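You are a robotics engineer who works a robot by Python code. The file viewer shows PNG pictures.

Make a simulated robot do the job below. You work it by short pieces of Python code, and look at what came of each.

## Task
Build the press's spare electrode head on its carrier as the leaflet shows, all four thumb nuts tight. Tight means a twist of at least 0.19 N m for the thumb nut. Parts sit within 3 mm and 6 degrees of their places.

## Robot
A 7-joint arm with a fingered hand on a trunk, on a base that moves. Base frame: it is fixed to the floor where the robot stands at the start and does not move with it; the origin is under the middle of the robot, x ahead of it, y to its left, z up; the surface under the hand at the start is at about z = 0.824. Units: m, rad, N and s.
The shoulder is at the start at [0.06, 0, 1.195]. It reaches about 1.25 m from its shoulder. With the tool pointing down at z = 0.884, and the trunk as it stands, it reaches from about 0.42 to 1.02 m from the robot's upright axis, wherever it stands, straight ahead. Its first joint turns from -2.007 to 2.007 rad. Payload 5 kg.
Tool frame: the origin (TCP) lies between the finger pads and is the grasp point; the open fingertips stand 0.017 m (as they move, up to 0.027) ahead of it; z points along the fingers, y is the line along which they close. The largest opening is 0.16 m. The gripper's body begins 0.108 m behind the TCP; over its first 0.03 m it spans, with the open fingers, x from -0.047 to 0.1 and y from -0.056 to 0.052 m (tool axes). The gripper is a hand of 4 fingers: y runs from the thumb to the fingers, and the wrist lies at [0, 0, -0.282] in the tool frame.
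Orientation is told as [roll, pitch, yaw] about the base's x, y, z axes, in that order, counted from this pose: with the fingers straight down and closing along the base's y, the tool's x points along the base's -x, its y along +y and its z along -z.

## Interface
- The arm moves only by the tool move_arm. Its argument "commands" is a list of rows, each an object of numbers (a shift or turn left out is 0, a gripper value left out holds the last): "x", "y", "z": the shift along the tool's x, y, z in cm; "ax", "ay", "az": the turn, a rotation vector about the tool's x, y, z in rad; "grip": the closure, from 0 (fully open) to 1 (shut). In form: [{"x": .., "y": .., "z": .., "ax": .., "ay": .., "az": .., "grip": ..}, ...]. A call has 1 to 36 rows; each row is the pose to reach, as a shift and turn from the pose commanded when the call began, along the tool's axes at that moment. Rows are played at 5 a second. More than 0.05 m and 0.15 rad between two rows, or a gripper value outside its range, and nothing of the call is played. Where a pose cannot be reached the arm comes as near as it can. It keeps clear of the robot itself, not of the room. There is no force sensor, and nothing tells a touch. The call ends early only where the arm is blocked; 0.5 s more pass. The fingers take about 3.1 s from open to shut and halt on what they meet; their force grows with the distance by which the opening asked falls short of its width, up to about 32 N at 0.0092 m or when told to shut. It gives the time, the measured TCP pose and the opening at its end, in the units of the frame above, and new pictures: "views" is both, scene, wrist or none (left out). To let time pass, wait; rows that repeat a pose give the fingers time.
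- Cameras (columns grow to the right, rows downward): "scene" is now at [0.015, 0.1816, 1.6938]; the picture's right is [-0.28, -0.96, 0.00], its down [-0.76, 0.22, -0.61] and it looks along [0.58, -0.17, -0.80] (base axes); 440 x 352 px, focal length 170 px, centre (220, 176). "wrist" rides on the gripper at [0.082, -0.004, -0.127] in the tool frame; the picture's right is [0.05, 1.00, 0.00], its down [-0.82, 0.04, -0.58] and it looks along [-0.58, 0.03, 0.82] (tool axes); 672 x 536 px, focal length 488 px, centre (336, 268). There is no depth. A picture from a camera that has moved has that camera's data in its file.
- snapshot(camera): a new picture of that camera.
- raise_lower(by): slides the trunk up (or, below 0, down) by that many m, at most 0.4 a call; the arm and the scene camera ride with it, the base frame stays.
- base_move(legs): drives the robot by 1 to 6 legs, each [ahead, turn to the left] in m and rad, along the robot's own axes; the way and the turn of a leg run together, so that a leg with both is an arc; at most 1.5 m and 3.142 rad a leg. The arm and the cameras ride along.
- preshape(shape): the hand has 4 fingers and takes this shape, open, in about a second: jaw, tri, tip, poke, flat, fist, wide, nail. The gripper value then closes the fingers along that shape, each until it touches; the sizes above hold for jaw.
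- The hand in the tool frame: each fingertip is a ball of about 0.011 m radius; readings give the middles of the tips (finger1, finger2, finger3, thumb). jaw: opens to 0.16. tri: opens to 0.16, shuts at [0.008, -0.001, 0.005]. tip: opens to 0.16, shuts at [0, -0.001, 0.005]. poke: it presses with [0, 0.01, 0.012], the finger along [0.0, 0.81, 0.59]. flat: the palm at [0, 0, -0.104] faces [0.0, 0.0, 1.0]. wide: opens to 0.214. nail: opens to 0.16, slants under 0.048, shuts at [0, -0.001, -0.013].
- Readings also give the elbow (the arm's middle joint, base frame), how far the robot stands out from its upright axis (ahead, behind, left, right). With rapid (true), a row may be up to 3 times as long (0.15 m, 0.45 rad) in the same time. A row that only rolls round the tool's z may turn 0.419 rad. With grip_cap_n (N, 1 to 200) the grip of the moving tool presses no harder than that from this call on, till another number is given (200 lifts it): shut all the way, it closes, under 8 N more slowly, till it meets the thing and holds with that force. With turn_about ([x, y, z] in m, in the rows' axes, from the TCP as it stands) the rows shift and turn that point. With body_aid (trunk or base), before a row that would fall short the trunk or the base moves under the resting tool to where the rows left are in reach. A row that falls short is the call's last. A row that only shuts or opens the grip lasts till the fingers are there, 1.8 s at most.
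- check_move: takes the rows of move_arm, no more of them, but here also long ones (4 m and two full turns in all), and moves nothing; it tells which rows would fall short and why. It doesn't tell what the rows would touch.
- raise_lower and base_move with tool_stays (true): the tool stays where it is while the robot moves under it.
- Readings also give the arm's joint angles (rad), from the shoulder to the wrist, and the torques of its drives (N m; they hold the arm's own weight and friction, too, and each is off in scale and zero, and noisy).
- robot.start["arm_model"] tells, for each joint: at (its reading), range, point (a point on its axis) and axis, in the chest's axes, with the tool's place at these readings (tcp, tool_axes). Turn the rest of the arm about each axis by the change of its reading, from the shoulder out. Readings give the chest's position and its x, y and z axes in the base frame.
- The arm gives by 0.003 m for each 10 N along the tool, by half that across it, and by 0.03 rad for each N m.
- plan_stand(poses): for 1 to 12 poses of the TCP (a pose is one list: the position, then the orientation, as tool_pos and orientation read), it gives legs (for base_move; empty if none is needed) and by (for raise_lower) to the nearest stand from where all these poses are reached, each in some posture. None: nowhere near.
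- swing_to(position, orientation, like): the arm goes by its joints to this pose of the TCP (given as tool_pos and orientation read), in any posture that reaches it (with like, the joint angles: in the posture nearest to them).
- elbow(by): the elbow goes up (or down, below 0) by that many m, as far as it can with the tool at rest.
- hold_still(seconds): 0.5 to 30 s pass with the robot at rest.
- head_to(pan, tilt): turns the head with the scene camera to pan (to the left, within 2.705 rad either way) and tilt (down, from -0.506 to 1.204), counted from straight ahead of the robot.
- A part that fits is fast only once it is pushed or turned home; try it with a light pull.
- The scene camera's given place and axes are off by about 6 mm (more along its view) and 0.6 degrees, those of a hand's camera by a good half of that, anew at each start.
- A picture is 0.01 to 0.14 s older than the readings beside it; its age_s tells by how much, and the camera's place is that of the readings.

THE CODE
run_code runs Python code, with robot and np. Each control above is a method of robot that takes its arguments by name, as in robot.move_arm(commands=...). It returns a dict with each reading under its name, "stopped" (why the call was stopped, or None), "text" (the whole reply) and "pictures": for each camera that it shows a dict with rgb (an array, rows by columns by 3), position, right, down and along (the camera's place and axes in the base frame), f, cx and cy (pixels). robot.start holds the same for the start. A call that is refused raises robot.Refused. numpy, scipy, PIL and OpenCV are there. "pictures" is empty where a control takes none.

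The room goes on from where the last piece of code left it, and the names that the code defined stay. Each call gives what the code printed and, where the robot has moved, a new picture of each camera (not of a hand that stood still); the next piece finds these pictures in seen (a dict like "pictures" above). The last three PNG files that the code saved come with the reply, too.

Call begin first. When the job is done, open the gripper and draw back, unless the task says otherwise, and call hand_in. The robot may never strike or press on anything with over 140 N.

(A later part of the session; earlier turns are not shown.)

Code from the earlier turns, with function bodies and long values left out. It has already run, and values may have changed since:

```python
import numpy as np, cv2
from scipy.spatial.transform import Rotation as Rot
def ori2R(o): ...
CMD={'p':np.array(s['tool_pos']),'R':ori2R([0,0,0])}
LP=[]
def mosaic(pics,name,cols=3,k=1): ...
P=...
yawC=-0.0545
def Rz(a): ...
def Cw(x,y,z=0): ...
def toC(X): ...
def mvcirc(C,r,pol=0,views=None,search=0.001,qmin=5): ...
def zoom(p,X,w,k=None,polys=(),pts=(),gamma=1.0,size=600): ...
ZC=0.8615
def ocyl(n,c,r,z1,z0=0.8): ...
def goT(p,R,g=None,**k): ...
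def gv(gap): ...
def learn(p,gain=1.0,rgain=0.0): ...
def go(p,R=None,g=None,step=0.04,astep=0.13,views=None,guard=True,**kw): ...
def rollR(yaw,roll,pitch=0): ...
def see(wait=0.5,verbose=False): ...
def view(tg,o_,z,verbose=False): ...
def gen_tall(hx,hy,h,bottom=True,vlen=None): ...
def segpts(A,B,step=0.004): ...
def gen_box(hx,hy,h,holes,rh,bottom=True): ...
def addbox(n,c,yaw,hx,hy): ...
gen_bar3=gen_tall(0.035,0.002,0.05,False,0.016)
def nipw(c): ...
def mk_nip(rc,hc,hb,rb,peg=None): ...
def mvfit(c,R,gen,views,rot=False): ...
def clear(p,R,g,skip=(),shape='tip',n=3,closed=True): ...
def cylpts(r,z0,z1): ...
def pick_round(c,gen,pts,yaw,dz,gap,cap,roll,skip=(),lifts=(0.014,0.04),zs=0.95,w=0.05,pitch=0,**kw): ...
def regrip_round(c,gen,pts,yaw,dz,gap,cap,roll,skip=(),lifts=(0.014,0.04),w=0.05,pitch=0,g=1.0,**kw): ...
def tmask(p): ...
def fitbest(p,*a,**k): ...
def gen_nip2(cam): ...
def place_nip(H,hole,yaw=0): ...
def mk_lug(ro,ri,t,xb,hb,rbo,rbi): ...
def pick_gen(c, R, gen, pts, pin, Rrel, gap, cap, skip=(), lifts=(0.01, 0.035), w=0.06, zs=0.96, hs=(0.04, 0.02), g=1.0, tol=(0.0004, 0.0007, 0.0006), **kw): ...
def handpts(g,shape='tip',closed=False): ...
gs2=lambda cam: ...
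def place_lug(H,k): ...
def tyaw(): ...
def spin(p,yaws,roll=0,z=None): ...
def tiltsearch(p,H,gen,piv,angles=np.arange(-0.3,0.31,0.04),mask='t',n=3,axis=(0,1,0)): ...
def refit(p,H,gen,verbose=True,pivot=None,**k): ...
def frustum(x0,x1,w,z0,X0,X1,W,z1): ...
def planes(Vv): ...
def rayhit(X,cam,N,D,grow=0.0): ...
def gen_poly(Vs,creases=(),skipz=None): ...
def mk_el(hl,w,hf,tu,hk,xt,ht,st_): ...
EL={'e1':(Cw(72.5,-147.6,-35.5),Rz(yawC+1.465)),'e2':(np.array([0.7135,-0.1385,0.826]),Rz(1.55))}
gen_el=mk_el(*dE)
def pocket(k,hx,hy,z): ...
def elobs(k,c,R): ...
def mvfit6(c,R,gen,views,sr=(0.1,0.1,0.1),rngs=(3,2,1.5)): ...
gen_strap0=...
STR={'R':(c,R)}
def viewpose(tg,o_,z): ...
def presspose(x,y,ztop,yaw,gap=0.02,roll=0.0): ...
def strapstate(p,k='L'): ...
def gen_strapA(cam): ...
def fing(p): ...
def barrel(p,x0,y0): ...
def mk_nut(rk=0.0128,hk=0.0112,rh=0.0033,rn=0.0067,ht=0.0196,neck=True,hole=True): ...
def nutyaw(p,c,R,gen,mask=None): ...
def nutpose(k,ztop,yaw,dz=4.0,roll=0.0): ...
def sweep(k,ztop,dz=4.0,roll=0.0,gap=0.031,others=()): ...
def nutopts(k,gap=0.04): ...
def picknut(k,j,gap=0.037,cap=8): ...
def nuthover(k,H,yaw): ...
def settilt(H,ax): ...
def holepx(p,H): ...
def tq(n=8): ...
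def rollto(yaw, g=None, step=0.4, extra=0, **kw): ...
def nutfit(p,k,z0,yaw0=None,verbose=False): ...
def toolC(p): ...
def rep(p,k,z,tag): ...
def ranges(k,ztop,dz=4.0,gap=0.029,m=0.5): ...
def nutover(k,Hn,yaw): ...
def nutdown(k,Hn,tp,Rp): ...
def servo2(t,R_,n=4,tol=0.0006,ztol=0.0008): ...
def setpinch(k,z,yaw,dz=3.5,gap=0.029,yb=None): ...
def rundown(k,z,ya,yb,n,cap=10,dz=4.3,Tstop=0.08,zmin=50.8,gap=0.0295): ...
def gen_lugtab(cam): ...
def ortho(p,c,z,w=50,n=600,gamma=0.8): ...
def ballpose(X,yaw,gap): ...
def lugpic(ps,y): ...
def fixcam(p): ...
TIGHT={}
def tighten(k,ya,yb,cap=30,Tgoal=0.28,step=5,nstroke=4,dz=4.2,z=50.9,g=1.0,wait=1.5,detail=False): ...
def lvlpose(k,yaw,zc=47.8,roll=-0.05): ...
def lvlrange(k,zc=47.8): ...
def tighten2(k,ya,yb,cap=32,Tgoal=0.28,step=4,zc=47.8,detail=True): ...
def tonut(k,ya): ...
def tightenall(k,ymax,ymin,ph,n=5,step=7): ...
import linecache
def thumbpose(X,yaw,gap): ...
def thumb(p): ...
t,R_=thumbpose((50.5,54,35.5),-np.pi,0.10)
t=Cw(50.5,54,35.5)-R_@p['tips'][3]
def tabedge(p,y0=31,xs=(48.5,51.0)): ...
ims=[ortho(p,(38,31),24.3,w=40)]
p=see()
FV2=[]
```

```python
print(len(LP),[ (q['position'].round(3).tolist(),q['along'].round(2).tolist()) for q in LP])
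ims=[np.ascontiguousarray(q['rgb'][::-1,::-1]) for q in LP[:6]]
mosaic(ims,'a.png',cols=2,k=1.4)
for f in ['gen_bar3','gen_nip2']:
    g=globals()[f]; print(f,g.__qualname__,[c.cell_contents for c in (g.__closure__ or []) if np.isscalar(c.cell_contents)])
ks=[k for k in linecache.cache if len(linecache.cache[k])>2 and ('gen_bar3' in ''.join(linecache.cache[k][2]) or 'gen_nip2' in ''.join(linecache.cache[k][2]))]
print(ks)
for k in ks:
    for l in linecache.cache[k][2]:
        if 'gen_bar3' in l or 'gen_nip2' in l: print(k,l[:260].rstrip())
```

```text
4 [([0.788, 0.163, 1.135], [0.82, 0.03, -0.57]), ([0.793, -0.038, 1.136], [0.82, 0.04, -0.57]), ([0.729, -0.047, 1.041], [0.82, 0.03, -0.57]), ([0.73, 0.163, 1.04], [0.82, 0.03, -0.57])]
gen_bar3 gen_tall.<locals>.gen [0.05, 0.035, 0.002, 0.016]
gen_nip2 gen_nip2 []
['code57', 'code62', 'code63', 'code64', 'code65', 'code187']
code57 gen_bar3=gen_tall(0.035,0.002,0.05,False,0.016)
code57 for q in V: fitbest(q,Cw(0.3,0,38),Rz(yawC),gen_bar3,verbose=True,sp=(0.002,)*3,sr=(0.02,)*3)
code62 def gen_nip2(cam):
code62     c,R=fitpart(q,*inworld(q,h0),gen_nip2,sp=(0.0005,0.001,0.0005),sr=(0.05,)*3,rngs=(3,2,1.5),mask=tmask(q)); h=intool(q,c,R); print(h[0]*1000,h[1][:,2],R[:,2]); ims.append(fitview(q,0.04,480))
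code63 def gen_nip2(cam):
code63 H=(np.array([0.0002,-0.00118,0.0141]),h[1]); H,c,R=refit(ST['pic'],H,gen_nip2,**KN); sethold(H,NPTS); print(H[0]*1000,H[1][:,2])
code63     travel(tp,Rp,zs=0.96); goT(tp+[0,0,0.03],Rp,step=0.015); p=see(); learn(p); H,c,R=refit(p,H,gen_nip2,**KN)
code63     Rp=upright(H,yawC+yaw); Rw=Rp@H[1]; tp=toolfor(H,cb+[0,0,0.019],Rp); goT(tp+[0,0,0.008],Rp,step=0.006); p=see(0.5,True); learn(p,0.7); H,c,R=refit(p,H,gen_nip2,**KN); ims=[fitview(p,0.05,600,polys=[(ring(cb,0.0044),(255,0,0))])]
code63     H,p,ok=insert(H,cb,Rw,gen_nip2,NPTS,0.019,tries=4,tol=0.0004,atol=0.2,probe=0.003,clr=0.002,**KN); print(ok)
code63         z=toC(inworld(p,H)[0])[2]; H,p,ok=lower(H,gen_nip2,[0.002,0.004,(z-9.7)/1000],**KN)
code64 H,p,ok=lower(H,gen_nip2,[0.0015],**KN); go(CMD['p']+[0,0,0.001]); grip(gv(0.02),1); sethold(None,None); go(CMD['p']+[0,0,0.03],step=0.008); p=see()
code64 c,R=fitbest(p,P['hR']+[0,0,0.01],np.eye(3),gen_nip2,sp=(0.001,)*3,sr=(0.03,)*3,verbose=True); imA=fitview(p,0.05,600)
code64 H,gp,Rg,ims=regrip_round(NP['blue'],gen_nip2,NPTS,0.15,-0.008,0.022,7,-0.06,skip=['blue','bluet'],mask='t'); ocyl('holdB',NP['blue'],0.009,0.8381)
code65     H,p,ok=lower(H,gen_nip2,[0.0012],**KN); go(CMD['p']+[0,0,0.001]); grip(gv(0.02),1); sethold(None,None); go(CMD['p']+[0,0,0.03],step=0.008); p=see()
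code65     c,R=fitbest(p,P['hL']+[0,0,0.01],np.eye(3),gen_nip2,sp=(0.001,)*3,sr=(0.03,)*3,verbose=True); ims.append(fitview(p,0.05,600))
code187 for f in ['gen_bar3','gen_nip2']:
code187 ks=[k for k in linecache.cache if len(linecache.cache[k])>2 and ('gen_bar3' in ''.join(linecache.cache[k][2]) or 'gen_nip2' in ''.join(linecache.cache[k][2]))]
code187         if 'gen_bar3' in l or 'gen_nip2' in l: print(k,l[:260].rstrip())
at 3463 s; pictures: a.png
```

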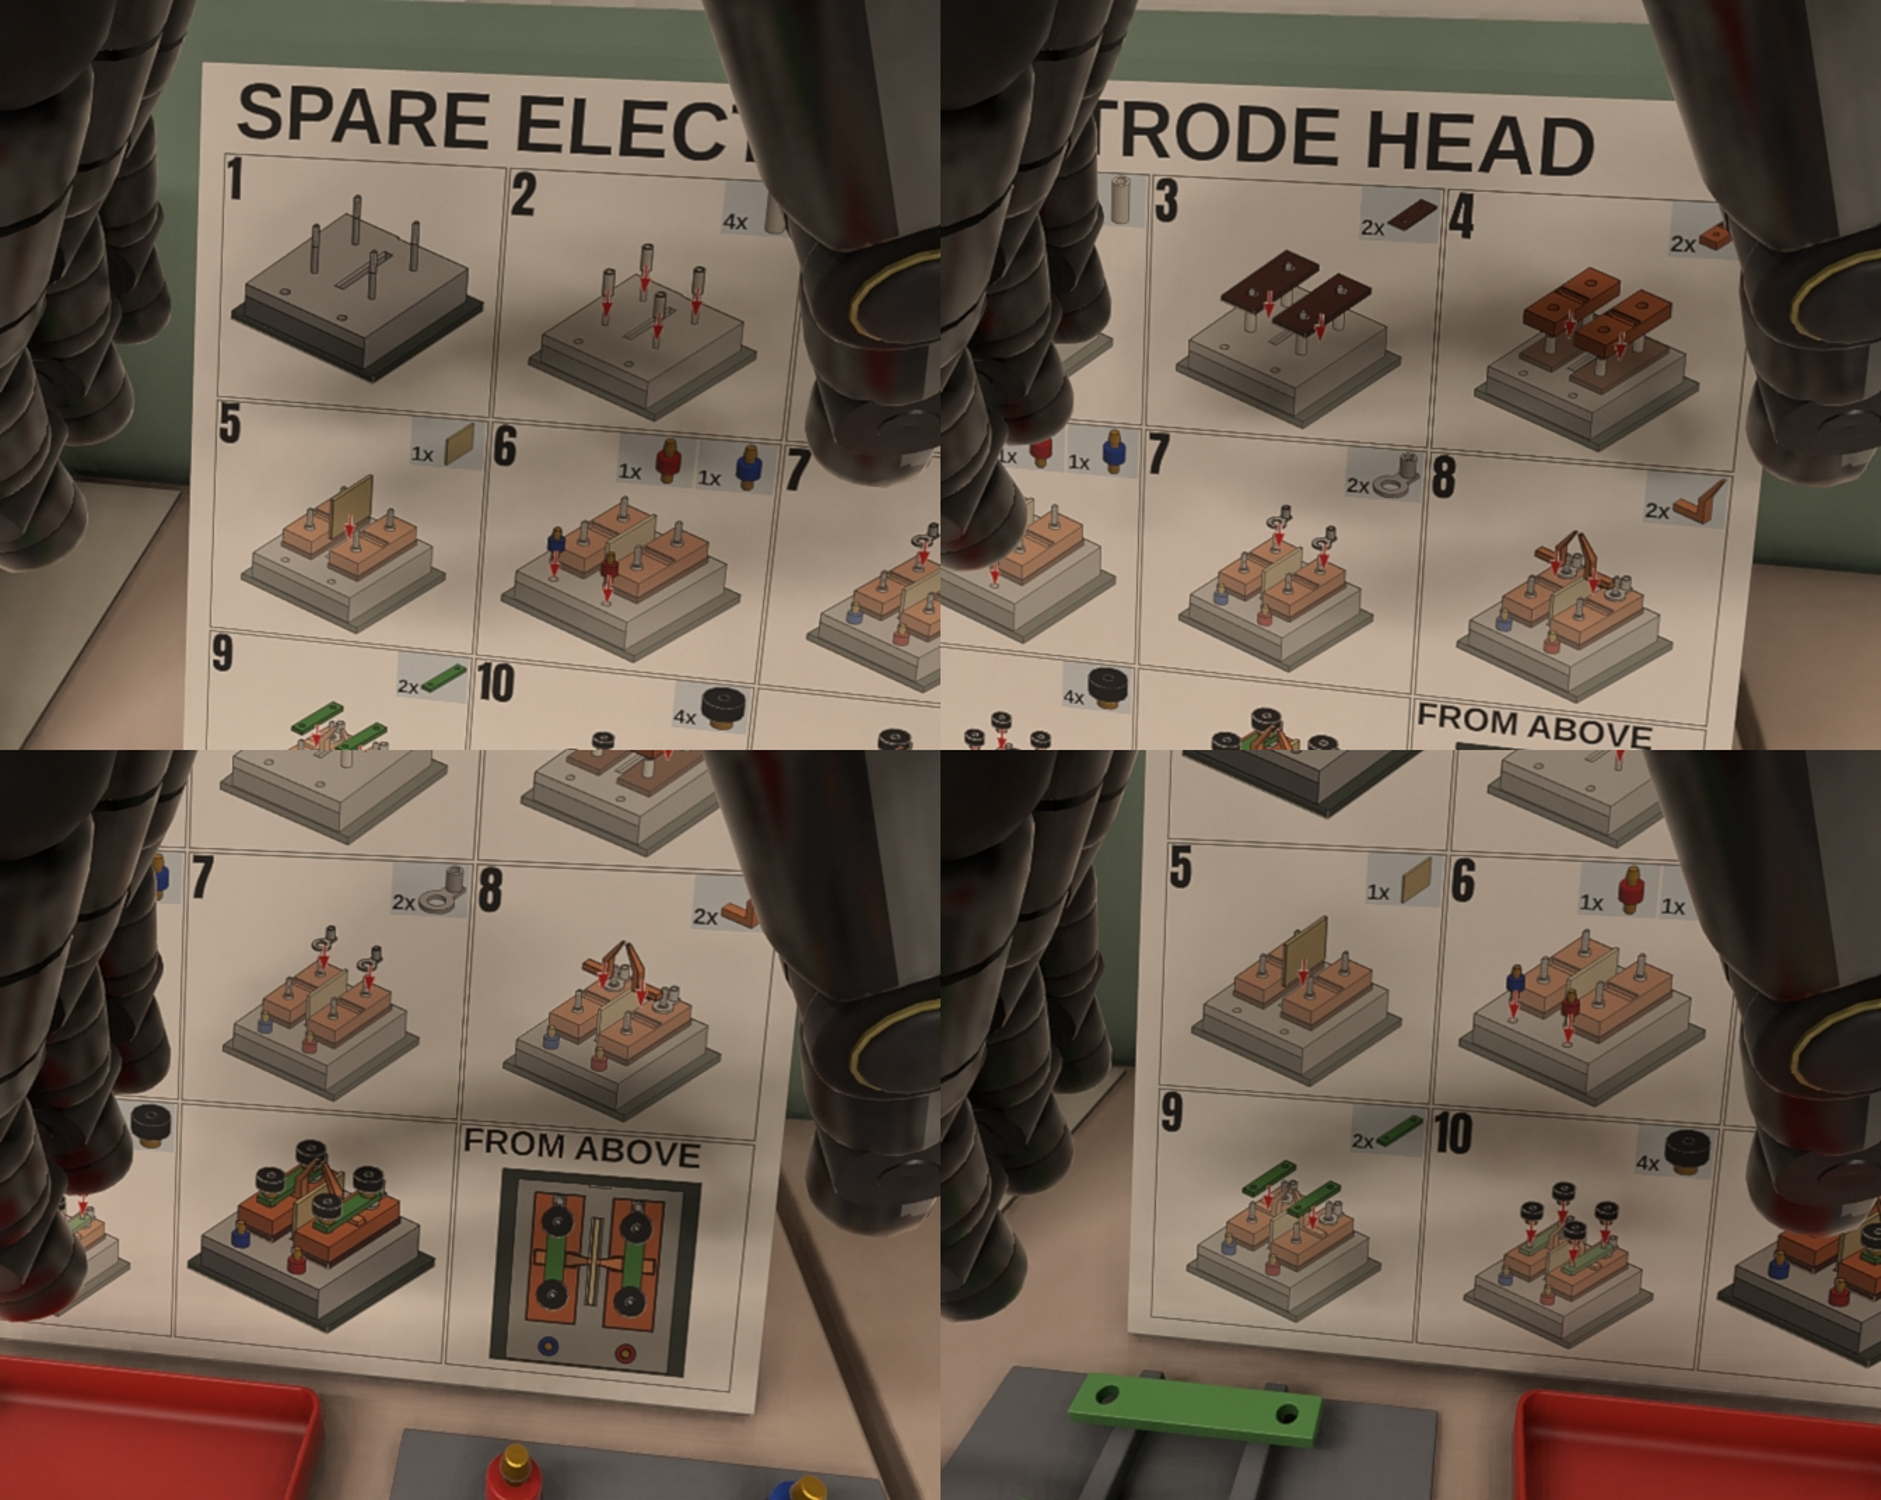

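```python
for o_,z in (([0,0,yawC-0.8],0.985),([0,0,yawC],0.985),([0,0,yawC+0.8],0.985)):
    FV2.append(view(Cw(-15,0,25),o_,z))
c,R,e=mvfit6(Cw(0.3,0,38),Rz(yawC),gen_bar3,FV2); print('barrier',toC(c).round(2),np.degrees(Rot.from_matrix(Rz(-yawC)@R).as_euler('xyz')).round(1),round(e,2))
for k in ('hR','hL'):
    c,R,e=mvfit6(P[k]+[0,0,0.01],np.eye(3),gen_nip2,FV2[3:]); print('nipple',k,toC(P[k]).round(2),toC(c).round(2),R[:2,2].round(3),round(e,2))
for k in 'RL':
    c,R,e=mvfit6(*EL[k],gen_el,FV2); print('el',k,toC(c).round(2),np.degrees(Rot.from_matrix(Rz(-yawC)@R).as_euler('xyz')).round(1),round(e,2))
    c,R,e=mvfit6(*STR[k],gen_strap0,FV2); print('strap',k,toC(c).round(2),np.degrees(Rot.from_matrix(Rz(-yawC)@R).as_euler('xyz')).round(1),round(e,2))
for k in ('FR','FL','BR','BL'):
    print(k,np.round(TIGHT[k],3),[ (lambda o:(o[0].round(1).tolist(),round(float(o[1]),1)))(nutfit(q,k,[50.4,51.1])) for q in (FV2[1],FV2[3],FV2[5])])
mosaic([zoom(q,Cw(-10,0,20),0.19,size=640,gamma=0.75)[0] for q in (FV2[1],FV2[3],FV2[5])],'fv.png',3)
```

```text
barrier [-0.08 -0.2  37.8 ] [-0.4 -0.   0.2] 0.15
nipple hR [-7.303e+01 -3.098e+01  1.000e-02] [-72.79 -31.01  10.35] [0.008 0.004] 0.19
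nipple hL [-73.06  30.96  -0.09] [-72.8   30.93  10.3 ] [0.013 0.005] 0.18
el R [  1.07 -30.7   17.17] [ 0.   0.3 88.7] 0.33
strap R [  0.2  -31.48  30.63] [ 0.8 -0.2 -0.5] 0.26
el L [-1.3  31.2  17.32] [ -1.3   0.2 -91.5] 0.39
strap L [-0.07 30.64 30.54] [-1.1 -0.1 -0.7] 0.24
FR [ 0.29  13.486] [([-30.0, -31.1, 50.4], 15.3), ([-30.0, -31.2, 50.7], 14.9), ([-29.7, -31.0, 50.7], 13.7)]
FL [0.285 7.027] [([-30.0, 31.0, 50.3], 6.8), ([-30.0, 30.9, 50.9], 8.0), ([-29.8, 31.0, 50.6], 8.0)]
BR [ 0.28  23.304] [([30.1, -31.0, 50.6], 23.2), ([30.0, -31.1, 50.8], 26.6), ([30.2, -30.9, 50.7], 25.5)]
BL [0.287 7.376] [([30.2, 31.1, 50.8], 7.1), ([29.9, 31.0, 51.1], 7.1), ([30.2, 31.0, 50.6], 7.2)]
at 3471 s; pictures: scene, wrist, fv.png
```

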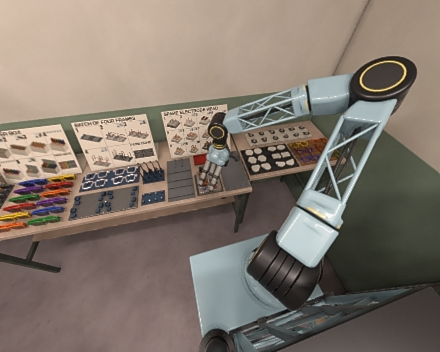

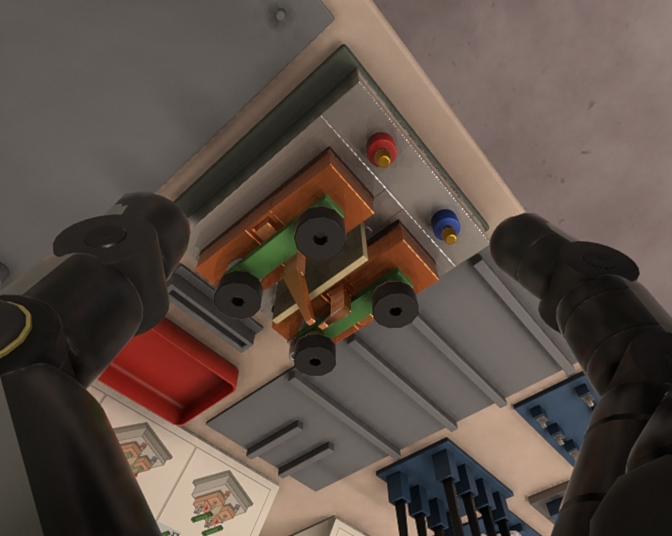

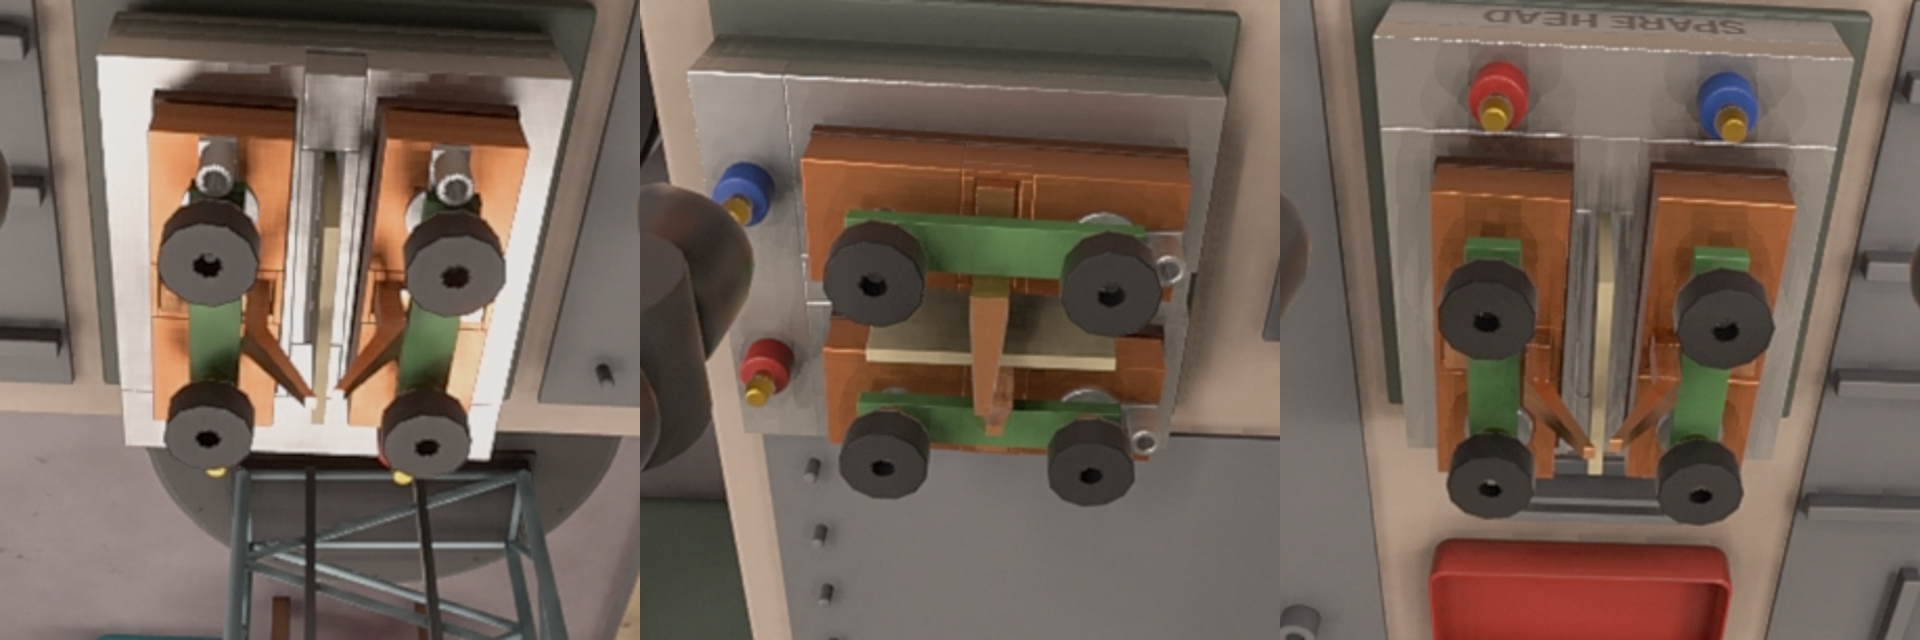

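```python
go(np.r_[CMD['p'][:2],1.06],step=0.03)
go(np.array([0.52,0.07,1.10]),ori2R([0,0,yawC]),g=0.0)
r=robot.hold_still(seconds=2.0); print(r['text'][:600])
a=robot.start['pictures']['scene']['rgb']; b=robot.snapshot(camera='scene')['pictures']['scene']['rgb']
mosaic([a[80:240,0:360],b[80:240,0:360]],'a.png',cols=1,k=4)
```

```text
t: 3475.8
tool_pos: [0.5215, 0.0687, 1.1005]
orientation: [-0.001, -0.003, -0.046]
finger_gap: 0.1596
shape: tip
fingertips: [[0.0299, 0.1241, -0.0148], [0.0002, 0.0914, 0.0065], [-0.0303, 0.125, -0.0149], [0.0001, -0.0934, 0.0046]]
joint angles: [1.049, 0.67, 1.536, 2.229, -0.801, 1.049, -0.576]
joint torques: [-0.65, -23.66, 10.5, -8.99, -0.38, -0.07, -0.25]
elbow: [0.2525, -0.2512, 1.5864]
trunk travel left (down, up): [-0.55, 0.44]
robot x, y, heading: [-0.0009, 0.0018, 0.0]
stands out: [0.584, 0.31, 0.35, 0.35]
chest position: [0.0011, -0.0007, 1.1952]
chest axes: [[1.0, 0.0, -0.0001], [0
at 3476 s; pictures: scene, wrist, a.png
```

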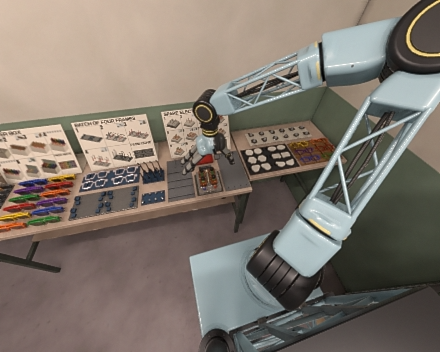

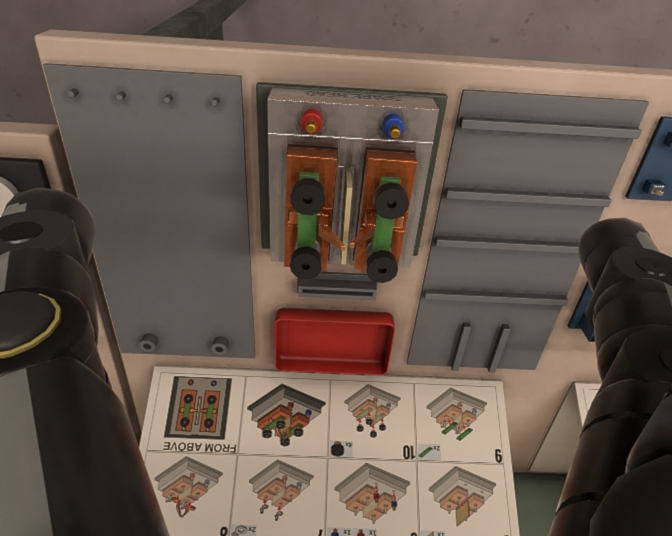

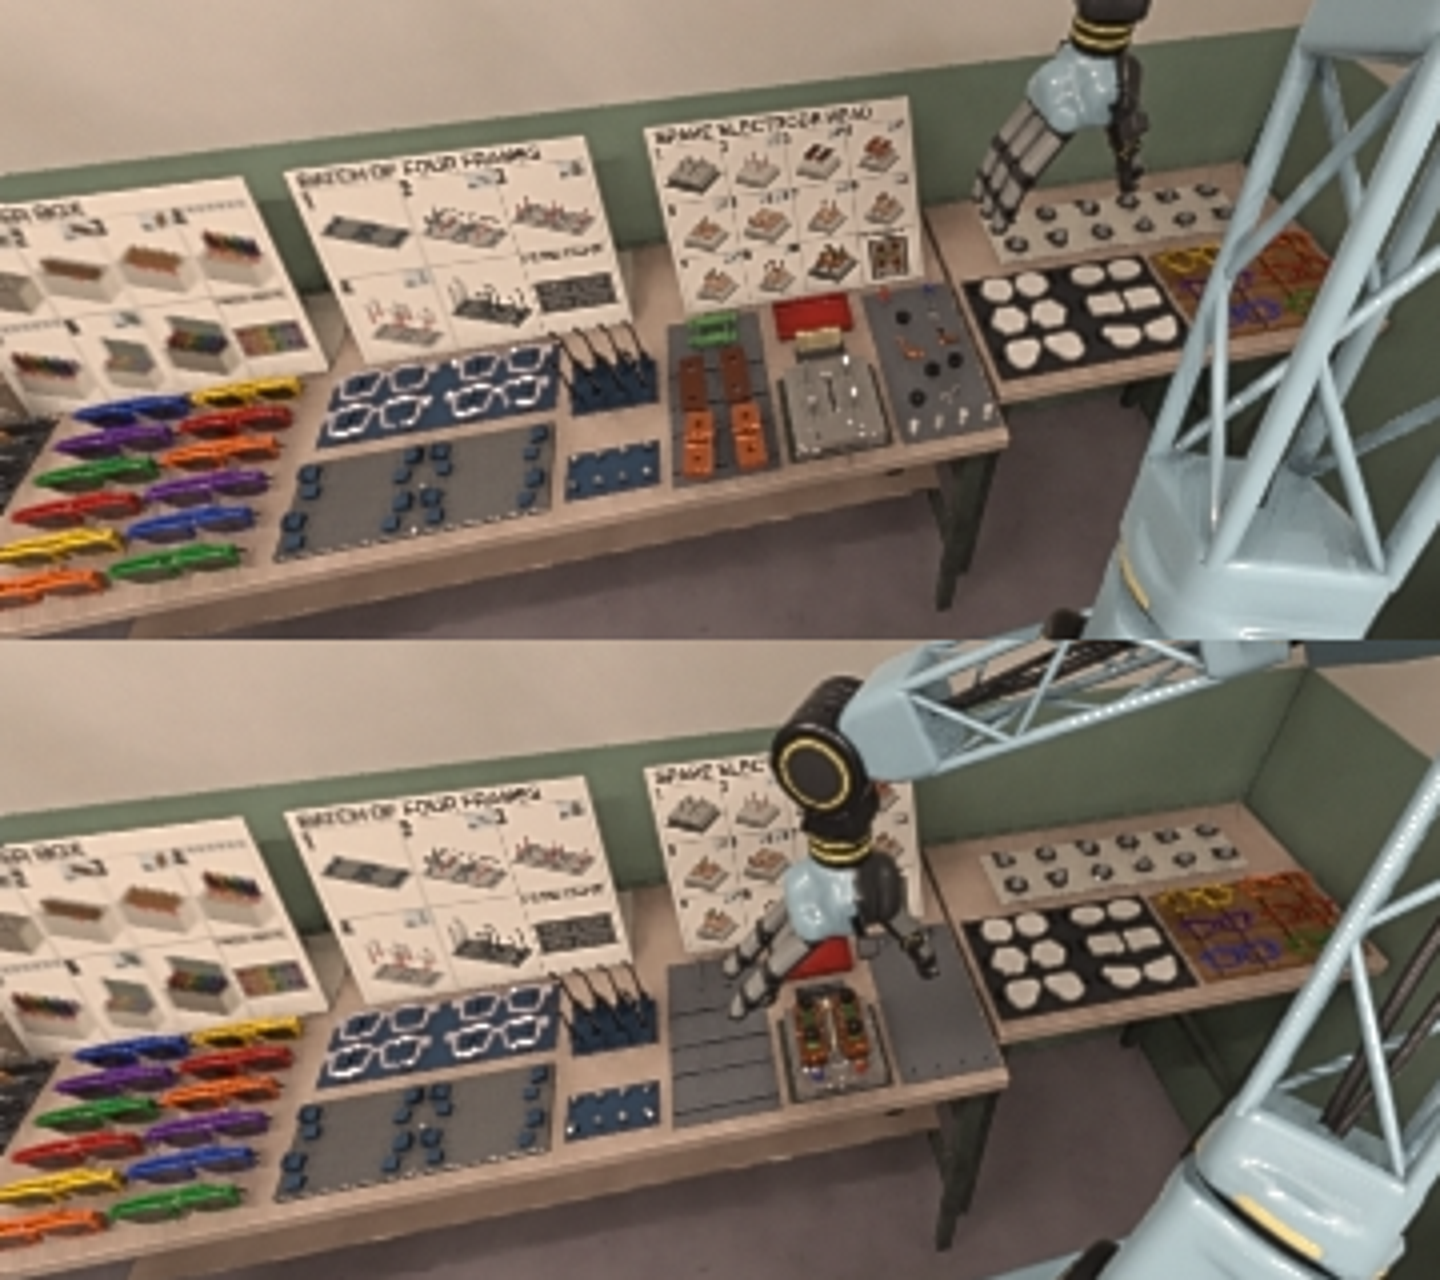

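Request:
hand_in()

```text
Handed in.
```

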